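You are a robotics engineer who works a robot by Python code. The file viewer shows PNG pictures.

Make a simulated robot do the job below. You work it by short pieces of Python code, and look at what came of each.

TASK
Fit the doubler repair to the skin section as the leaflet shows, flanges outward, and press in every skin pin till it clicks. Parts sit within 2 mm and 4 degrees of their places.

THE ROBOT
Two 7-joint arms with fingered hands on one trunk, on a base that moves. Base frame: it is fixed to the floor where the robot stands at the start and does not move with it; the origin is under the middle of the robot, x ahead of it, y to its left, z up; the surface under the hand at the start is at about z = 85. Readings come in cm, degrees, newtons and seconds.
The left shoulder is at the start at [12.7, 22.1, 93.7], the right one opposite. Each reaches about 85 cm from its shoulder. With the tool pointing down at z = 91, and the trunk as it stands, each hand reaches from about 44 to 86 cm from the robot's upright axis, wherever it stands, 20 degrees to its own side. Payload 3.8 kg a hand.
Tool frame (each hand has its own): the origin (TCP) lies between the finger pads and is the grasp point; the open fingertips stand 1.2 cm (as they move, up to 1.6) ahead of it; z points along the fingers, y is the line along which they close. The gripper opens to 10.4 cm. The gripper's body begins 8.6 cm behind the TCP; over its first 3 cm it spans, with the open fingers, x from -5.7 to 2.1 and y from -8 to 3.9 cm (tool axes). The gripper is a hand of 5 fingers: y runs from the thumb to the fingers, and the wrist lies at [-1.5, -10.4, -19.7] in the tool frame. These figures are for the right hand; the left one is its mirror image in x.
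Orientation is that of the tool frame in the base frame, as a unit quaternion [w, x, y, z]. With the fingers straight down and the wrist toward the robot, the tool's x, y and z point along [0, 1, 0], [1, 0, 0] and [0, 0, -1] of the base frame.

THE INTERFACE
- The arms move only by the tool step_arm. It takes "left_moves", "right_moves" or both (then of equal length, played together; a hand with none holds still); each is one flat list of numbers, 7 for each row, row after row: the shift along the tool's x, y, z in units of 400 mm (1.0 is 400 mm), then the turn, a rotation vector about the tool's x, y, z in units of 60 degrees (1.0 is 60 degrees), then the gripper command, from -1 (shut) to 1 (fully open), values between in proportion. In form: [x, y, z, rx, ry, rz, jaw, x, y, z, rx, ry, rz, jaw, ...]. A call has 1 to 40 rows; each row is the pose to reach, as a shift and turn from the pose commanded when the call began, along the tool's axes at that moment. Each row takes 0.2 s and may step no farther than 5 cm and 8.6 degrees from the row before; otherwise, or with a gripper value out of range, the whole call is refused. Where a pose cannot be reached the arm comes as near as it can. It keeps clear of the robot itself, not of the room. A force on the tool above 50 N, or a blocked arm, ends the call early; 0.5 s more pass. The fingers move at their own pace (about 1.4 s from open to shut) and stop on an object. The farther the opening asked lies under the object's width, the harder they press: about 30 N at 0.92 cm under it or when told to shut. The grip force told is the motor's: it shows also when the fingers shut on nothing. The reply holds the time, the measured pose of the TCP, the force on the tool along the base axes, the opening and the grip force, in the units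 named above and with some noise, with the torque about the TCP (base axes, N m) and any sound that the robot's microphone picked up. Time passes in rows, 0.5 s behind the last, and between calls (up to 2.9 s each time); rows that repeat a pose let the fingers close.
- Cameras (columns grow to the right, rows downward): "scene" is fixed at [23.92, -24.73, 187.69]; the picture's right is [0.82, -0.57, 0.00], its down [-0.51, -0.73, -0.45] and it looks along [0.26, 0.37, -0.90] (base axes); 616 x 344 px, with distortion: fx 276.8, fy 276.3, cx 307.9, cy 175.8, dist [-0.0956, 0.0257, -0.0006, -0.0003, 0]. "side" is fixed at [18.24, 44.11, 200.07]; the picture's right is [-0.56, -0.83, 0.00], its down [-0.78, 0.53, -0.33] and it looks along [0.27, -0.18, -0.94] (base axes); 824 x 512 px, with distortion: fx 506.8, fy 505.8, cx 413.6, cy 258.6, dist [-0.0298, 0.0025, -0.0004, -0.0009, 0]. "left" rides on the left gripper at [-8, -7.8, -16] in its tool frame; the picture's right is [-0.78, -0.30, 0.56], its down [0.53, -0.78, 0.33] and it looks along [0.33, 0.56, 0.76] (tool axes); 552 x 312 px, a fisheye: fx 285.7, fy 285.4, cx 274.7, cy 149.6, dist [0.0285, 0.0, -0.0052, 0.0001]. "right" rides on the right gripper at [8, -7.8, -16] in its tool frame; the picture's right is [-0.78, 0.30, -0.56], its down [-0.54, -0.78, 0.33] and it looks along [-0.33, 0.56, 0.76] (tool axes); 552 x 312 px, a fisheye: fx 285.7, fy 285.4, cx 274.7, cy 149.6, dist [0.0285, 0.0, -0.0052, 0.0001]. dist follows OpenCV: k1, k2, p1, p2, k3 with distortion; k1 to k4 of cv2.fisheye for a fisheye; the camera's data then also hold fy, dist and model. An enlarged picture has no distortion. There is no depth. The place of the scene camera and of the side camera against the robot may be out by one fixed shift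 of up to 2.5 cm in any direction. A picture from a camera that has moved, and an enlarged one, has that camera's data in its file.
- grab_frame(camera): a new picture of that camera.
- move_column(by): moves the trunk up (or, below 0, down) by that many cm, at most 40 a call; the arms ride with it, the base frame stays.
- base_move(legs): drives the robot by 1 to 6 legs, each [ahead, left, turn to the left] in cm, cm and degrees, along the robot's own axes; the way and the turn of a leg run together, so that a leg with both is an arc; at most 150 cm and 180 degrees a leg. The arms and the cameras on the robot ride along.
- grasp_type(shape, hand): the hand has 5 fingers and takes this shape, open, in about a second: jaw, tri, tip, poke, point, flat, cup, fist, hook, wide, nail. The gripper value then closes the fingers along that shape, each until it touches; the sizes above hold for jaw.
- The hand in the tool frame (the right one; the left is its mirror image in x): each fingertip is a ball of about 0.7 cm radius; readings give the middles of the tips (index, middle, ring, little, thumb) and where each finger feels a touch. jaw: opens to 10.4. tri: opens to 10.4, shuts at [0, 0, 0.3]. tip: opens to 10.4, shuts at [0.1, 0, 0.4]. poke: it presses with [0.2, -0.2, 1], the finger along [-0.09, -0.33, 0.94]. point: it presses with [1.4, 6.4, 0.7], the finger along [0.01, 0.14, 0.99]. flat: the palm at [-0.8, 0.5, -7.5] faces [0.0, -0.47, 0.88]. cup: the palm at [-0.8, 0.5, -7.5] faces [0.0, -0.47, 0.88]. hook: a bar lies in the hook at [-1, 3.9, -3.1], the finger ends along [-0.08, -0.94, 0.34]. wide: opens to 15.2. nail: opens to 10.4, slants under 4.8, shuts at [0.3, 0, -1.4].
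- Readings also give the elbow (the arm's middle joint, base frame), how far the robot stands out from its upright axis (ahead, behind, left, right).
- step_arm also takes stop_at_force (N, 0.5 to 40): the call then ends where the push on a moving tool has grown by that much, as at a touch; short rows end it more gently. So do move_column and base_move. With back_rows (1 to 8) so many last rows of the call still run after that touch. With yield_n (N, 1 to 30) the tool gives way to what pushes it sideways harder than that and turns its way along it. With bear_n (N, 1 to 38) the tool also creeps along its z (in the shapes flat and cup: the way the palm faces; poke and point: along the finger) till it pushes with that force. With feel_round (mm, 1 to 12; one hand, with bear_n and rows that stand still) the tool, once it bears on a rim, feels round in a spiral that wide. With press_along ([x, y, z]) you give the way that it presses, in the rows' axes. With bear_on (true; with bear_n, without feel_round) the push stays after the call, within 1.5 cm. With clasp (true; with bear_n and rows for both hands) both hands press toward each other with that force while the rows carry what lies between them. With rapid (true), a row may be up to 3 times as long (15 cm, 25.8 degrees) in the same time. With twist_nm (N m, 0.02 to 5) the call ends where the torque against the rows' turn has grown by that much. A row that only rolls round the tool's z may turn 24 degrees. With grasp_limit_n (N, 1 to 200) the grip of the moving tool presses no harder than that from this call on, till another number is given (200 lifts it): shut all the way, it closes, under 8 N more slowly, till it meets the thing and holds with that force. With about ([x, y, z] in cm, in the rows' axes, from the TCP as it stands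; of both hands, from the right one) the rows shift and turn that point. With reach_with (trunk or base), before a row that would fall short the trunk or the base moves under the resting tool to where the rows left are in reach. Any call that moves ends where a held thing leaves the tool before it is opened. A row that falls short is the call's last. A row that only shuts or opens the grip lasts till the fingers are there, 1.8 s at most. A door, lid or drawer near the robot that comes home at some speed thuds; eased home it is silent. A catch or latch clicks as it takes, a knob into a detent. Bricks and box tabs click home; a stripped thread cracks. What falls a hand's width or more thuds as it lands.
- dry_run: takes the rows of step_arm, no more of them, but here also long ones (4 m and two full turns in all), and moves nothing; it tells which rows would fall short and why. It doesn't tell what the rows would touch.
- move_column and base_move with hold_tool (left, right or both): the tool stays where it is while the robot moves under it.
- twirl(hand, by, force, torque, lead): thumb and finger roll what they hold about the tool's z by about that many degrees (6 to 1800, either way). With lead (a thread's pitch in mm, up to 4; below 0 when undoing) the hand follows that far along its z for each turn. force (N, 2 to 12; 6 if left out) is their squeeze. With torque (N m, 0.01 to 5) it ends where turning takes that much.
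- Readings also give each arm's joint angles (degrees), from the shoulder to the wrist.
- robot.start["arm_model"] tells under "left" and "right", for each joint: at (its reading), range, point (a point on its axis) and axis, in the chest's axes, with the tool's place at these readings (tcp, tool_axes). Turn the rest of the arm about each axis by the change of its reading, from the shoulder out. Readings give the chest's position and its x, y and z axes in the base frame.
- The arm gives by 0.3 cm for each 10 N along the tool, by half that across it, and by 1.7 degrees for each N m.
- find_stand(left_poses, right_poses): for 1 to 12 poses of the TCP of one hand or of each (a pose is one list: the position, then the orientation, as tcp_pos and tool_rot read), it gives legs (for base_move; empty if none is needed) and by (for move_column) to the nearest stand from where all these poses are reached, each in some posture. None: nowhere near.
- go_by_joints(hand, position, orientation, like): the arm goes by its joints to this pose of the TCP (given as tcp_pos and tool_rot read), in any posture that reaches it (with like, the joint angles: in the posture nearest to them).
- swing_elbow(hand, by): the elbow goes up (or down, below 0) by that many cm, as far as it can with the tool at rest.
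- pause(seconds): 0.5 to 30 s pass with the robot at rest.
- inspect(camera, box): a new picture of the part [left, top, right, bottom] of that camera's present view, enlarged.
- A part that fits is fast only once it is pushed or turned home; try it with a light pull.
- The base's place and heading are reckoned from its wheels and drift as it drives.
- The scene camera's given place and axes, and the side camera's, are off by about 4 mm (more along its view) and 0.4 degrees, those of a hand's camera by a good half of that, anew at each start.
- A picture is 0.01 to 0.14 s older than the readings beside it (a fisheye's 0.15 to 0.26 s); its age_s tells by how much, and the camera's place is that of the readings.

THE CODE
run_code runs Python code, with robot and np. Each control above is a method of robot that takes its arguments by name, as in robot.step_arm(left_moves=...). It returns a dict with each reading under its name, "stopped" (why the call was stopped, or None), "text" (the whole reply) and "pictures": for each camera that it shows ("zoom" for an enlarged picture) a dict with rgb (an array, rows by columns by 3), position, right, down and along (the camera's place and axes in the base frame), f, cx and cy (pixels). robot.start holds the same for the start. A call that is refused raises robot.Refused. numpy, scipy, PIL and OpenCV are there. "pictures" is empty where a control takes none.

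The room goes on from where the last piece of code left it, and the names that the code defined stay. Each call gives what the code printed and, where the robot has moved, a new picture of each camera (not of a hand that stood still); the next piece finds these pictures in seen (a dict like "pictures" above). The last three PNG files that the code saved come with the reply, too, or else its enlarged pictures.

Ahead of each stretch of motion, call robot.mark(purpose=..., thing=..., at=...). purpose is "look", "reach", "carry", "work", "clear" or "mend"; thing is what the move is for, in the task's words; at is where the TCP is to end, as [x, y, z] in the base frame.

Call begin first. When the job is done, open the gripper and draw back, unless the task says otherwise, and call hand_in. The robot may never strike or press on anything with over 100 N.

Request:
begin()

```text
The code runs in /workdir/runs/start0.
t: 0.0
left_tcp_pos: [47.72, 32.06, 112.99]
left_tool_rot: [0.0, 0.708, 0.706, 0.0]
left_contact_force: [0.5, 0.6, 0.1]
left_ft_torque: [-0.01, -0.01, 0.01]
left_gripper_width: 10.36
left_gripper_force: 0.1
left_shape: jaw
left_fingertips: [[-0.58, 5.76, 0.29], [1.05, 5.93, 0.4], [2.73, 5.97, -0.03], [4.26, 5.67, -1.93], [0.01, -5.88, 0.24]]
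left_joint angles: [156.2, 61.4, -68.9, 91.6, 93.2, -115.2, 31.3]
left_elbow: [24.28, 46.46, 105.45]
right_tcp_pos: [55.85, -15.33, 109.9]
right_tool_rot: [-0.001, 0.707, 0.707, -0.001]
right_contact_force: [-0.1, 0.5, -0.2]
right_ft_torque: [0.0, -0.01, 0.03]
right_gripper_width: 10.37
right_gripper_force: 0.0
right_shape: jaw
right_fingertips: [[0.59, 5.86, 0.29], [-1.17, 5.89, 0.4], [-2.85, 5.94, 0.04], [-4.26, 5.67, -1.94], [0.02, -5.91, 0.25]]
right_joint angles: [138.3, 34.6, -56.4, 87.4, -103.2, 115.0, -133.4]
right_elbow: [35.33, -36.77, 105.45]
trunk travel left (down, up): [-5.0, 40.6]
robot x, y, heading: [0.02, -0.15, 0.4]
stands out: [63.5, 31.6, 53.5, 44.6]
chest position: [8.97, 0.02, 95.19]
chest axes: [[0.9097, 0.0, -0.4153], [0.0, 1.0, -0.0001], [0.4153, 0.0, 0.9097]]
at 0 s; pictures: scene, right, left, side
```

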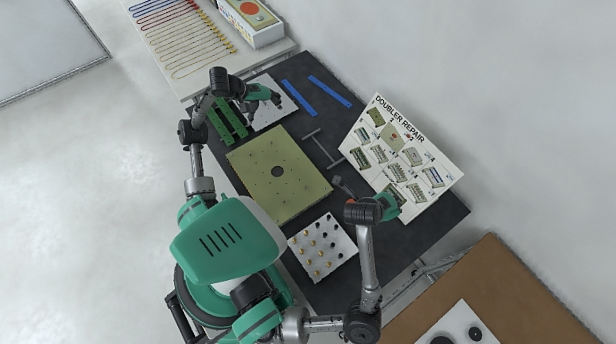

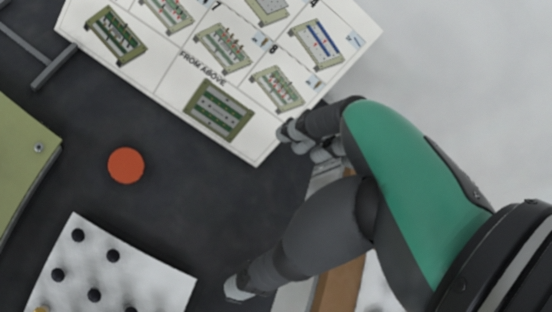

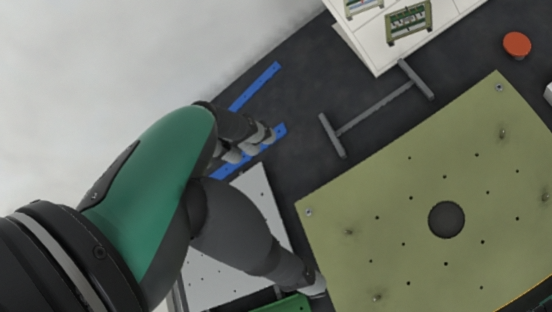

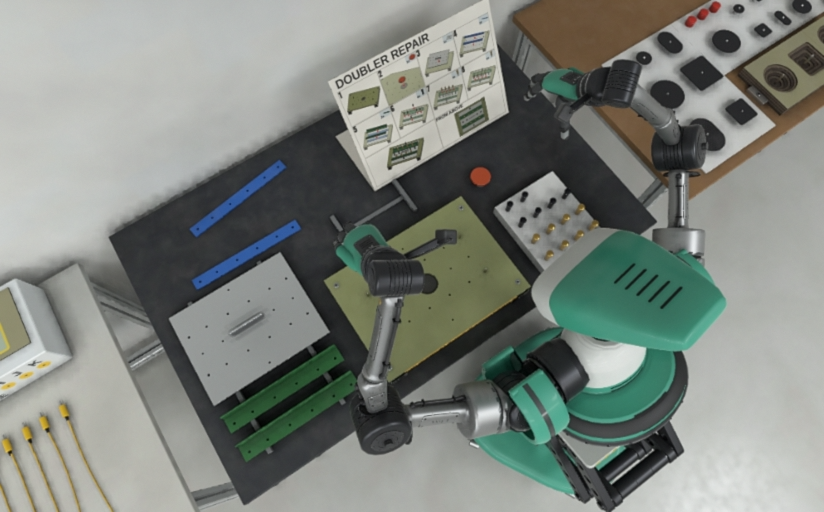

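```python
from PIL import Image
import cv2
def save(im,name):
    Image.fromarray(im).save(name)
print(robot.start.keys())
r=robot.inspect(camera="side",box=[325,0,515,190])
z=r['pictures']['zoom']; print(z['rgb'].shape, {k:v for k,v in z.items() if k!='rgb'})
save(z['rgb'],'a.png')
r=robot.inspect(camera="scene",box=[335,88,468,228])
z=r['pictures']['zoom']; print(z['rgb'].shape)
save(z['rgb'],'b.png')
print(r['text'])
```

```text
dict_keys(['stopped', 'text', 't', 'left_tcp_pos', 'left_tool_rot', 'left_contact_force', 'left_ft_torque', 'left_gripper_width', 'left_gripper_force', 'left_shape', 'left_fingertips', 'left_joint angles', 'left_elbow', 'right_tcp_pos', 'right_tool_rot', 'right_contact_force', 'right_ft_torque', 'right_gripper_width', 'right_gripper_force', 'right_shape', 'right_fingertips', 'right_joint angles', 'right_elbow', 'trunk travel left (down, up)', 'robot x, y, heading', 'stands out', 'chest position', 'chest axes', 'pictures', 'arm_model'])
(511, 824, 3) {'position': array([ 18.24,  44.11, 200.07]), 'right': array([-0.5603, -0.8283,  0.    ]), 'down': array([-0.7822,  0.5291, -0.3288]), 'along': array([ 0.2724, -0.1842, -0.9444]), 'f': 1344.2, 'cx': 394.3, 'cy': 693.3, 'age_s': 0.084}
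(346, 616, 3)
2.38 times; it has an f, cx and cy of its own
at 0 s; pictures: a.png, b.png
```

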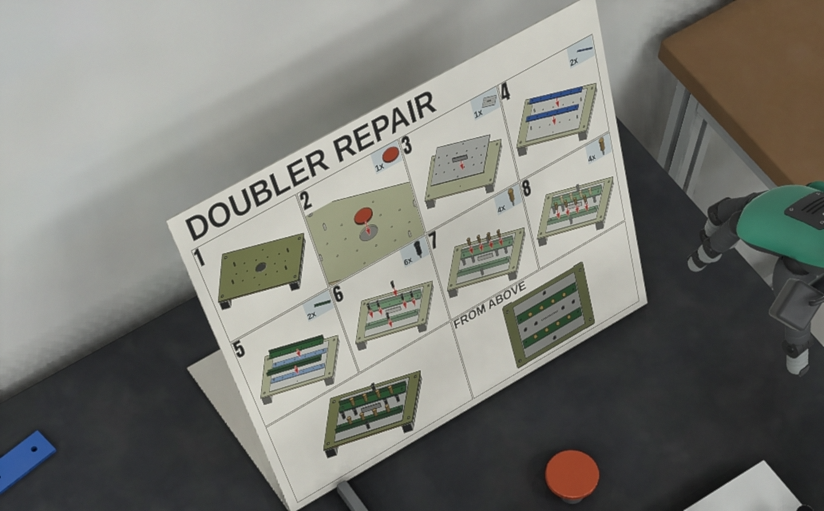

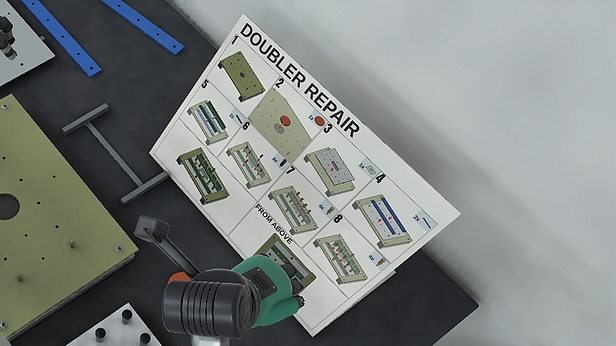

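```python
def zoom(cam,box,name=None,scale=None):
    r=robot.inspect(camera=cam,box=list(box))
    z=r['pictures']['zoom']
    im=z['rgb']
    if scale: im=cv2.resize(im,None,fx=scale,fy=scale,interpolation=cv2.INTER_CUBIC)
    if name: save(im,name)
    return z
zoom('side',[335,50,440,125],'a.png',1.7)
zoom('side',[410,10,515,110],'b.png',1.7)
zoom('side',[355,100,500,180],'c.png',1.7)
```

```text
at 0 s; pictures: a.png, b.png, c.png
```

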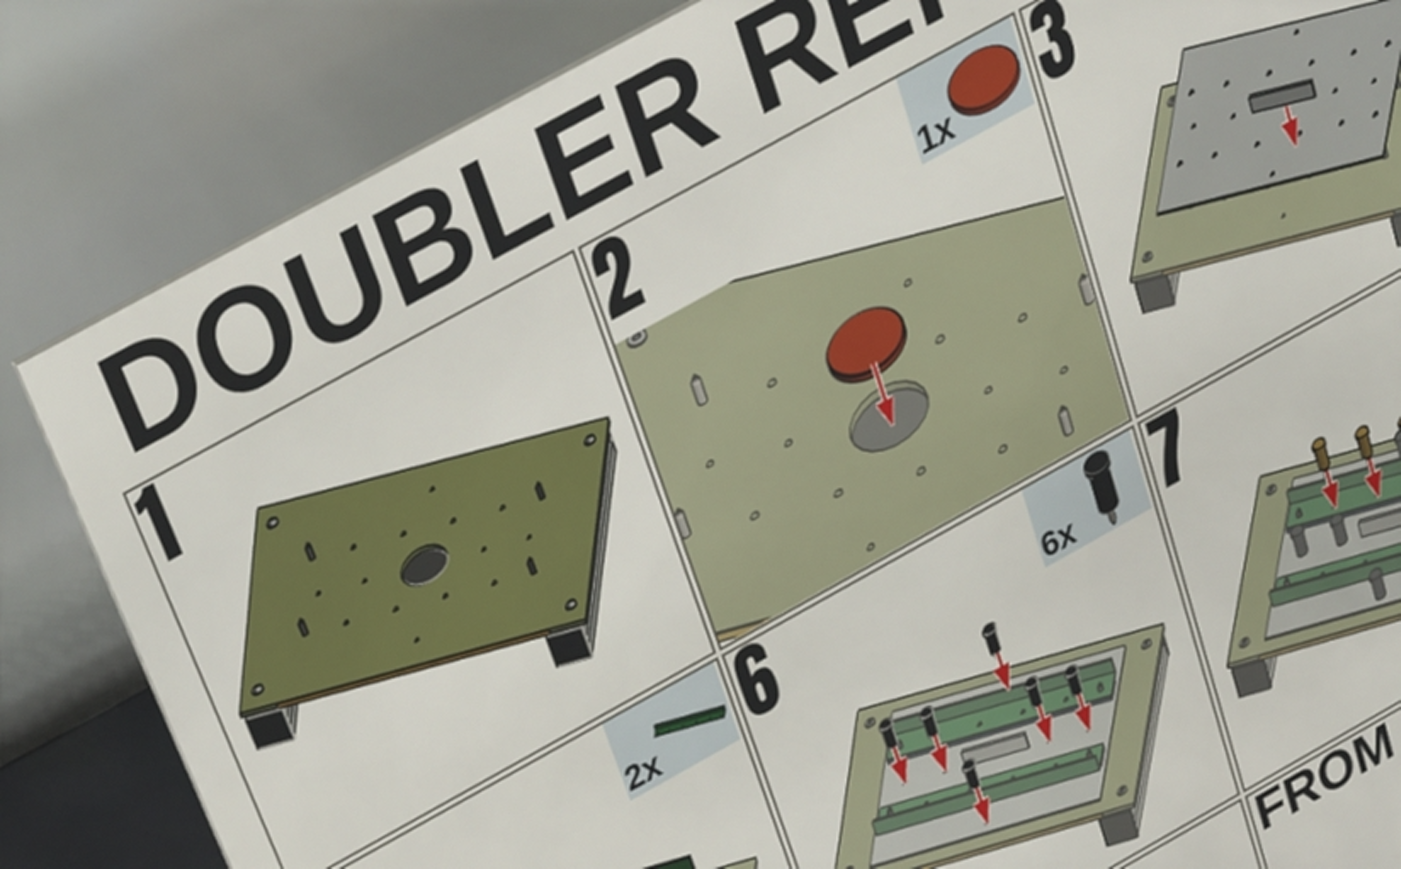

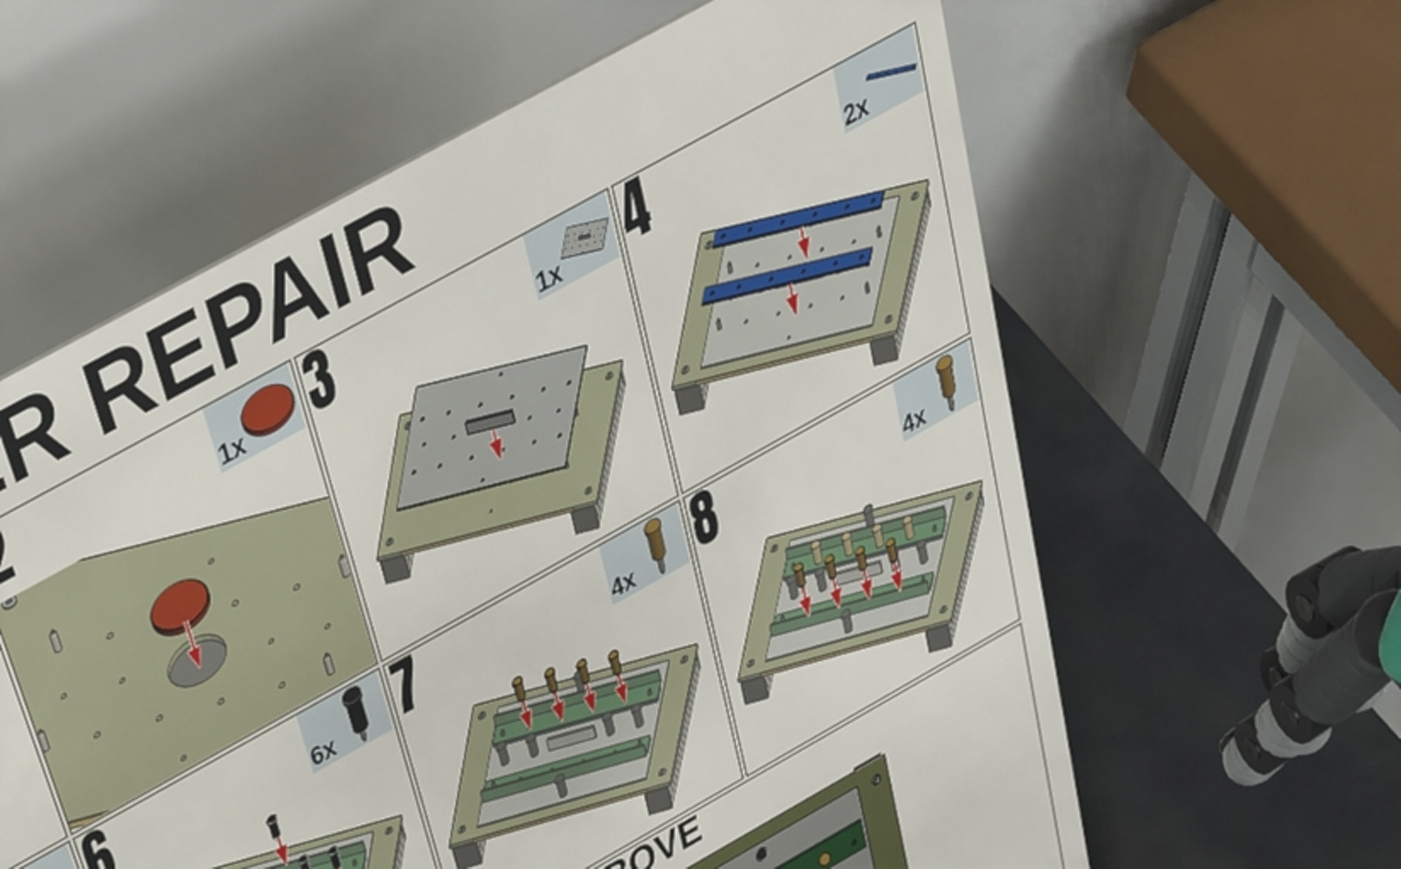

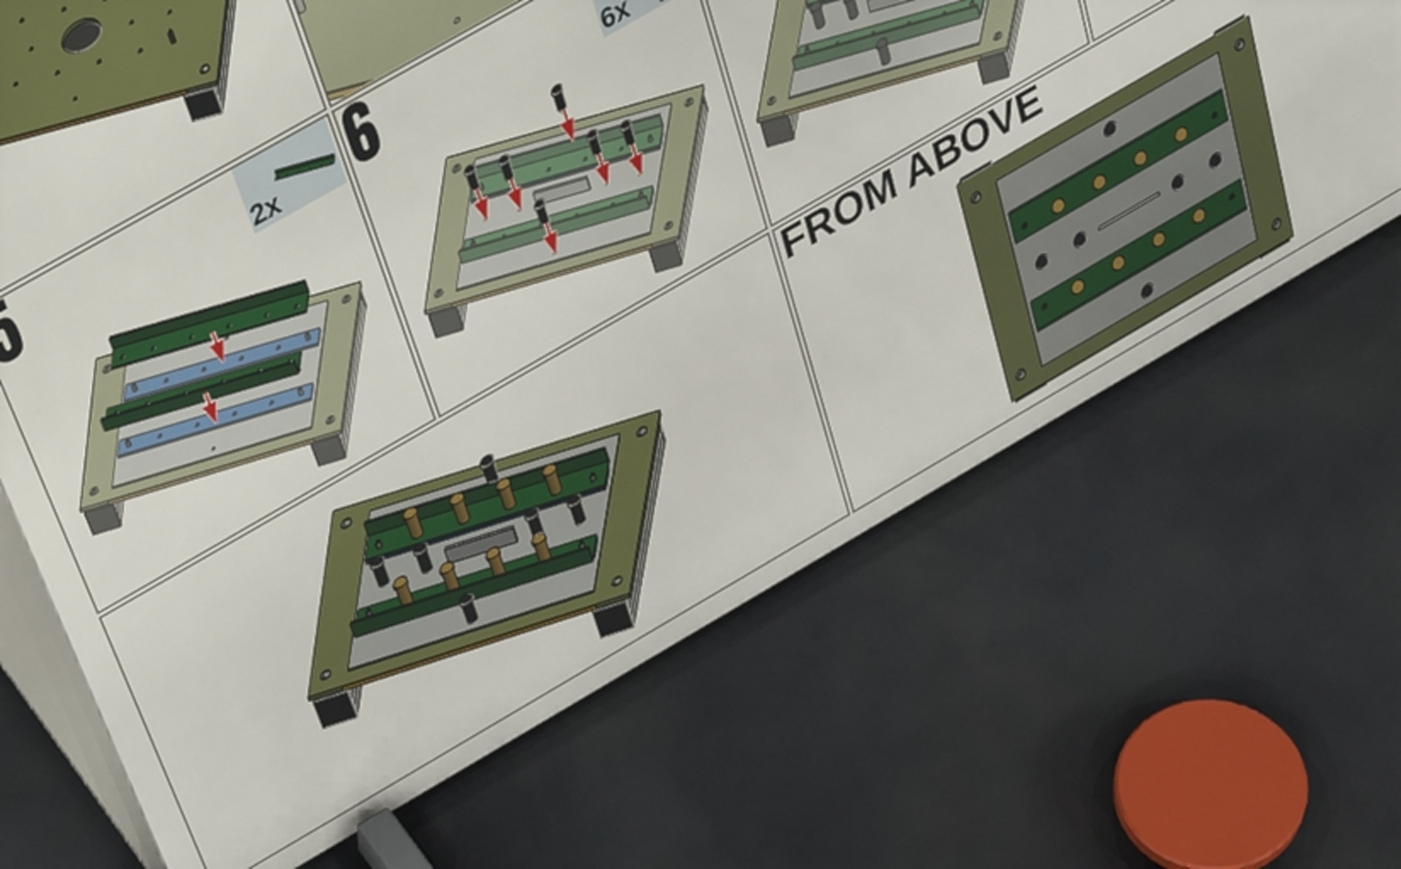

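```python
zoom('side',[160,150,360,310],'a.png',1.7)
zoom('side',[160,290,380,470],'b.png',1.7)
zoom('side',[455,150,620,280],'c.png',1.7)
```

```text
at 0 s; pictures: a.png, b.png, c.png
```

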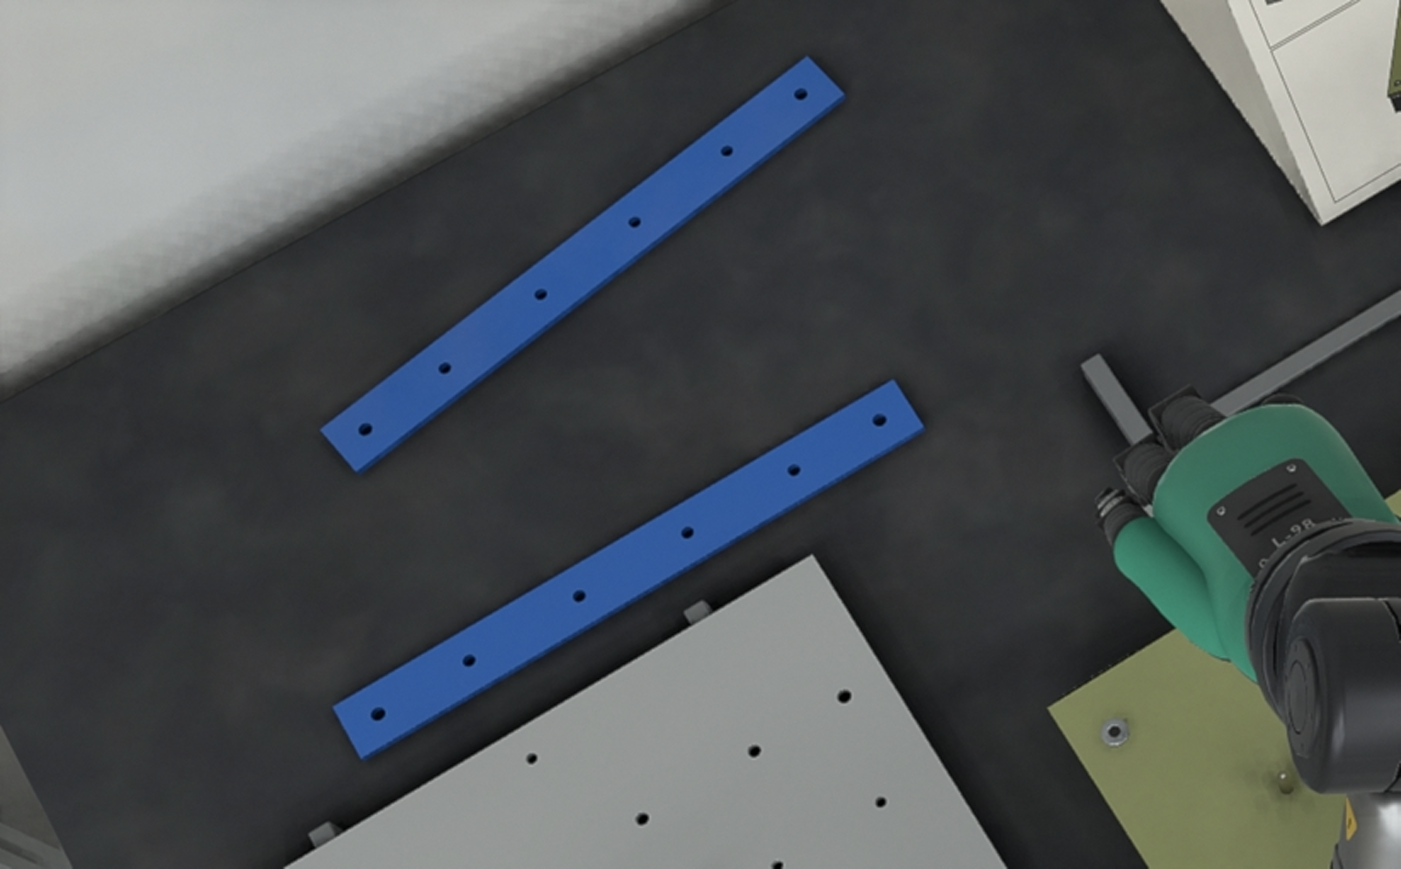

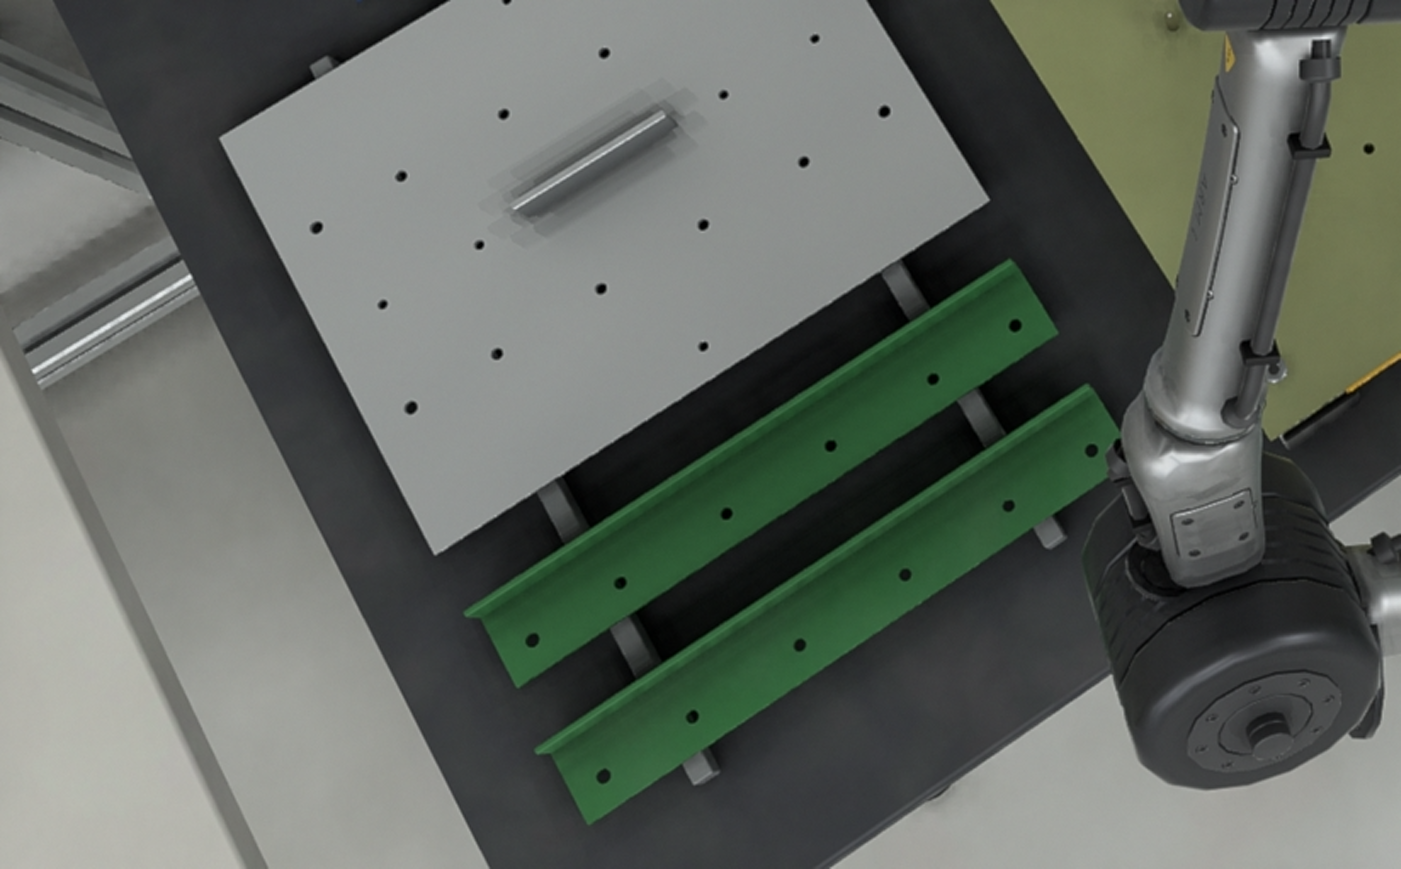

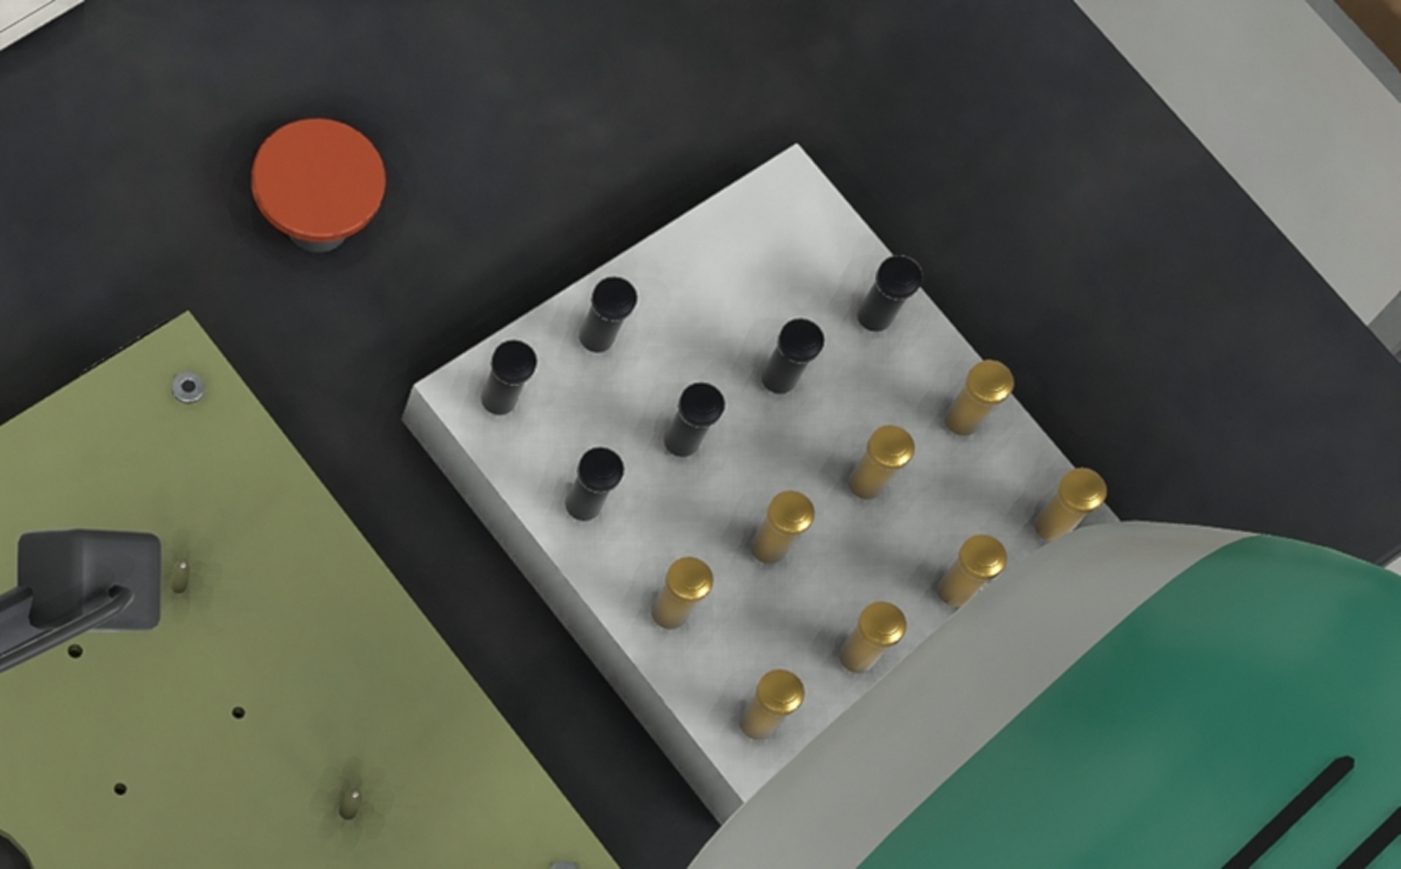

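```python
zoom('scene',[220,120,340,230],'a.png',2.2)
zoom('scene',[280,205,365,290],'b.png',2.2)
zoom('scene',[195,65,360,170],'c.png',2.2)
```

```text
at 0 s; pictures: a.png, b.png, c.png
```

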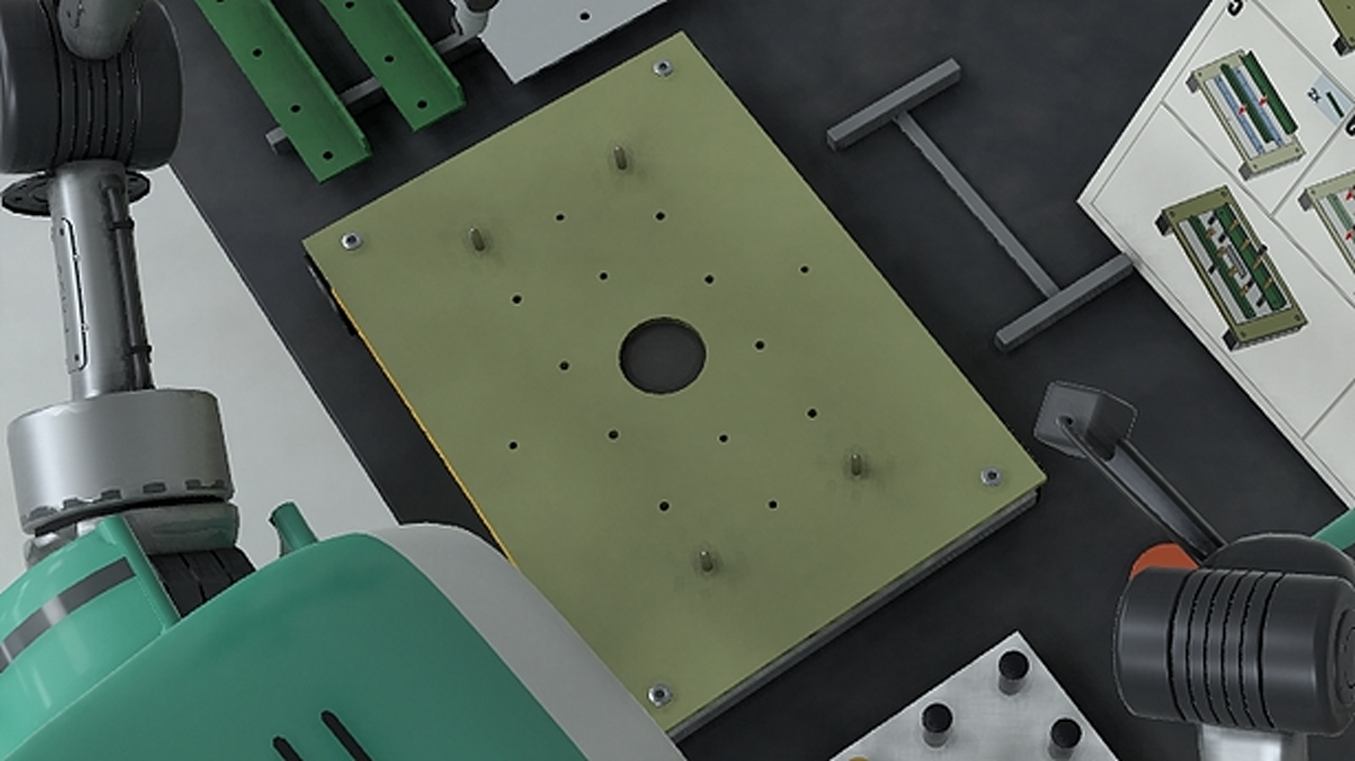

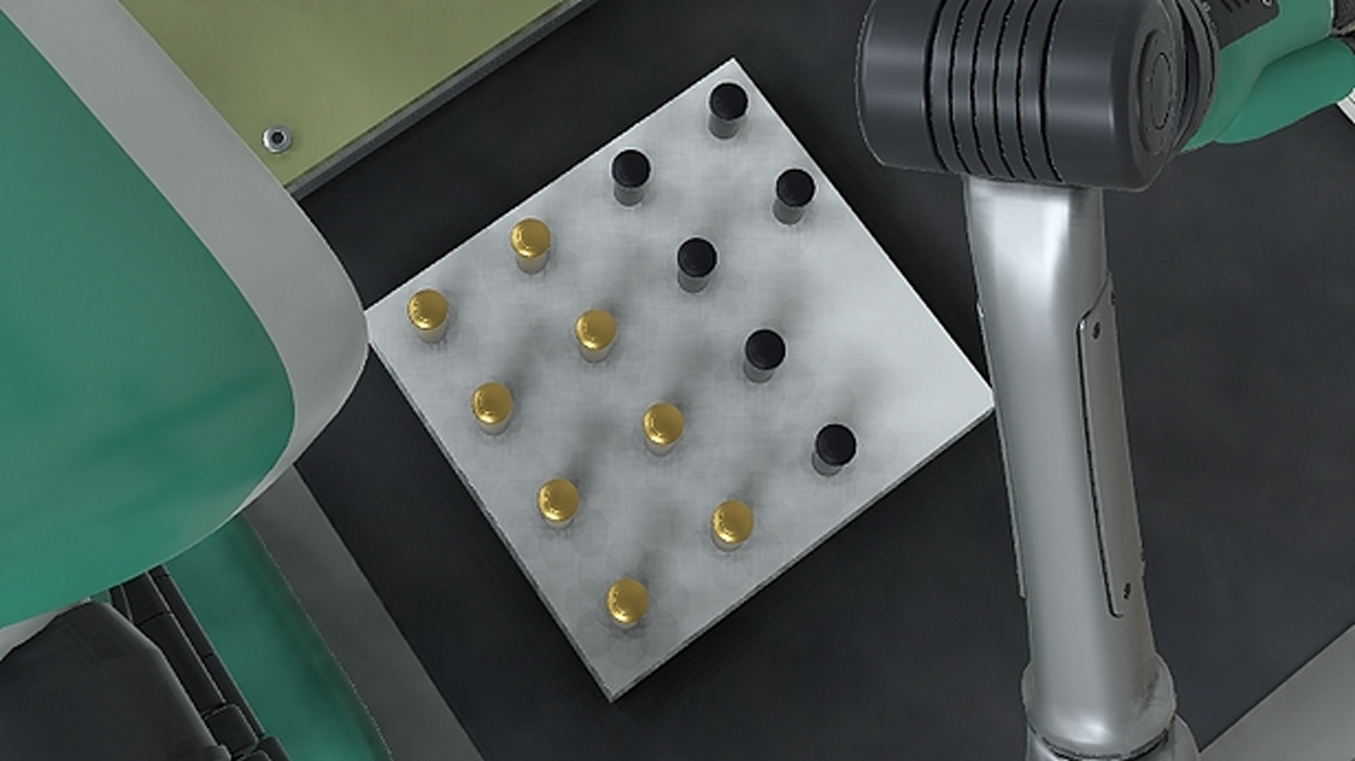

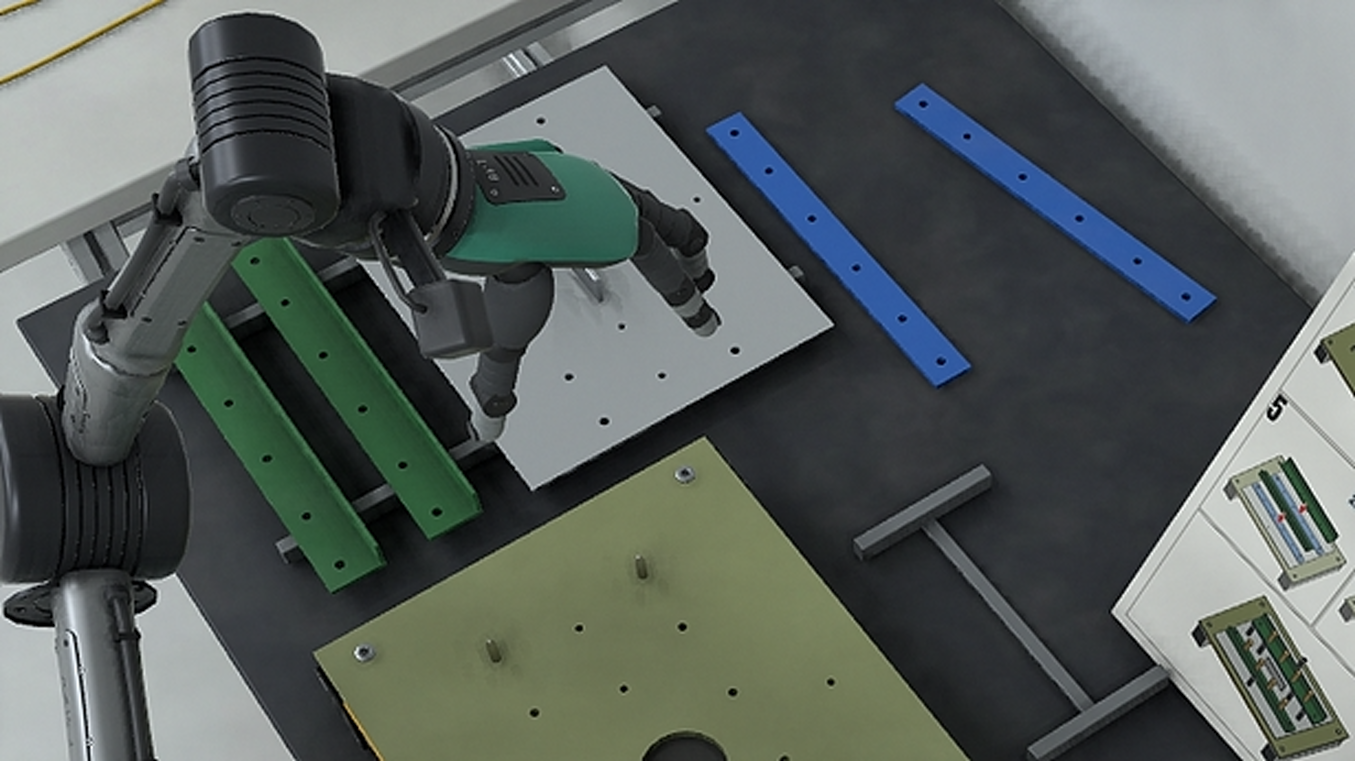

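```python
import pprint
pprint.pprint(robot.start['arm_model'])
for c,p in robot.start['pictures'].items():
    print(c,{k:v for k,v in p.items() if k!='rgb'})
z=zoom('left',[290,60,552,312],'a.png',2.2);print({k:v for k,v in z.items() if k!='rgb'})
z=zoom('right',[0,90,220,312],'b.png',2.2);print({k:v for k,v in z.items() if k!='rgb'})
z=zoom('left',[140,40,340,312],'c.png',2.2);print({k:v for k,v in z.items() if k!='rgb'})
```

```text
{'left': {'at': [156.23, 61.43, -68.88, 91.56, 93.23, -115.17, 31.29],
          'axis': [[0.0, -1.0, 0.0],
                   [-0.9154, 0.0, 0.4027],
                   [-0.1926, -0.8782, -0.4378],
                   [0.9813, -0.1723, -0.086],
                   [0.0052, 0.47, -0.8827],
                   [-0.2475, -0.8546, -0.4565],
                   [-0.8791, 0.0, 0.4766]],
          'point': [[3.95, 15.2, 0.01],
                    [3.95, 22.11, 0.01],
                    [5.64, 29.8, 3.85],
                    [9.58, 46.43, 15.45],
                    [10.09, 44.06, 26.08],
                    [9.98, 33.58, 45.76],
                    [14.81, 33.58, 43.14]],
          'range': [[-66.0, 170.0],
                    [-23.0, 147.0],
                    [-147.0, 147.0],
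                    [2.0, 144.0],
                    [-164.0, 164.0],
                    [-115.0, 115.0],
                    [-172.0, 172.0]],
          'slides': [False, False, False, False, False, False, False],
          'tcp': [27.67, 32.08, 32.16],
          'tool_axes': [[-0.0001, 1.0, -0.0001],
                        [0.9097, 0.0001, 0.4153],
                        [0.4153, 0.0, -0.9097]]},
 'right': {'at': [138.34, 34.63, -56.36, 87.39, -103.16, 115.01, -133.4],
           'axis': [[0.0, -1.0, 0.0],
                    [0.7474, 0.0, -0.6644],
                    [0.5467, -0.5683, 0.615],
                    [-0.8314, -0.4559, 0.3178],
                    [-0.0748, 0.6584, 0.7489],
                    [-0.3469, 0.6869, -0.6386],
                    [0.8789, 0.0003, -0.477]],
           'point': [[3.96, -15.21, 0.01],
                     [3.96, -22.11, 0.01],
                     [8.75, -27.09, 5.4],
                     [19.62, -36.68, 20.11],
                     [20.47, -31.54, 29.69],
                     [18.8, -16.86, 46.39],
                     [23.63, -16.86, 43.76]],
           'range': [[-66.0, 170.0],
                     [-23.0, 147.0],
                     [-147.0, 147.0],
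                     [2.0, 144.0],
                     [-164.0, 164.0],
                     [-115.0, 115.0],
                     [-172.0, 172.0]],
           'slides': [False, False, False, False, False, False, False],
           'tcp': [36.49, -15.35, 32.77],
           'tool_axes': [[-0.0004, 1.0, -0.0001],
                         [0.9099, 0.0004, 0.4148],
                         [0.4148, 0.0001, -0.9099]]}}
scene {'position': array([ 23.92, -24.73, 187.69]), 'right': array([ 0.8186, -0.5743,  0.    ]), 'down': array([-0.5141, -0.7327, -0.446 ]), 'along': array([ 0.2561,  0.3651, -0.8951]), 'f': 276.8, 'cx': 307.9, 'cy': 175.8, 'fy': 276.3, 'dist': array([-0.0956,  0.0257, -0.0006, -0.0003,  0.    ]), 'model': 'radial', 'age_s': 0.1}
right {'position': array([ 48.02,  -7.36, 125.78]), 'right': array([ 0.2967, -0.7761,  0.5564]), 'down': array([-0.7768, -0.535 , -0.3321]), 'along': array([ 0.5555, -0.3337, -0.7617]), 'f': 285.7, 'cx': 274.7, 'cy': 149.6, 'fy': 285.4, 'dist': array([ 0.0285,  0.    , -0.0052,  0.0001]), 'model': 'fisheye', 'age_s': 0.204}
left {'position': array([ 39.92,  24.19, 129.05]), 'right': array([-0.2965, -0.7763, -0.5562]), 'down': array([-0.7773,  0.5346, -0.3316]), 'along': array([ 0.5548,  0.334 , -0.762 ]), 'f': 285.7, 'cx': 274.7, 'cy': 149.6, 'fy': 285.4, 'dist': array([ 0.0285,  0.    , -0.0052,  0.0001]), 'model': 'fisheye', 'age_s': 0.219}
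side {'position': array([ 18.24,  44.11, 200.07]), 'right': array([-0.5603, -0.8283,  0.    ]), 'down': array([-0.7822,  0.5291, -0.3288]), 'along': array([ 0.2724, -0.1842, -0.9444]), 'f': 506.8, 'cx': 413.6, 'cy': 258.6, 'fy': 505.8, 'dist': array([-0.0298,  0.0025, -0.0004, -0.0009,  0.    ]), 'model': 'radial', 'age_s': 0.084}
{'position': array([ 39.92,  24.19, 129.05]), 'right': array([-0.2965, -0.7763, -0.5562]), 'down': array([-0.7773,  0.5346, -0.3316]), 'along': array([ 0.5548,  0.334 , -0.762 ]), 'f': 338.8, 'cx': -18.6, 'cy': 189.2, 'age_s': 0.219}
{'position': array([ 48.02,  -7.36, 125.78]), 'right': array([ 0.2967, -0.7761,  0.5564]), 'down': array([-0.7768, -0.535 , -0.3321]), 'along': array([ 0.5555, -0.3337, -0.7617]), 'f': 380.0, 'cx': 626.1, 'cy': 148.4, 'age_s': 0.204}
{'position': array([ 39.92,  24.19, 129.05]), 'right': array([-0.2965, -0.7763, -0.5562]), 'down': array([-0.7773,  0.5346, -0.3316]), 'along': array([ 0.5548,  0.334 , -0.762 ]), 'f': 492.4, 'cx': 352.3, 'cy': 213.4, 'age_s': 0.219}
at 0 s; pictures: a.png, b.png, c.png
```

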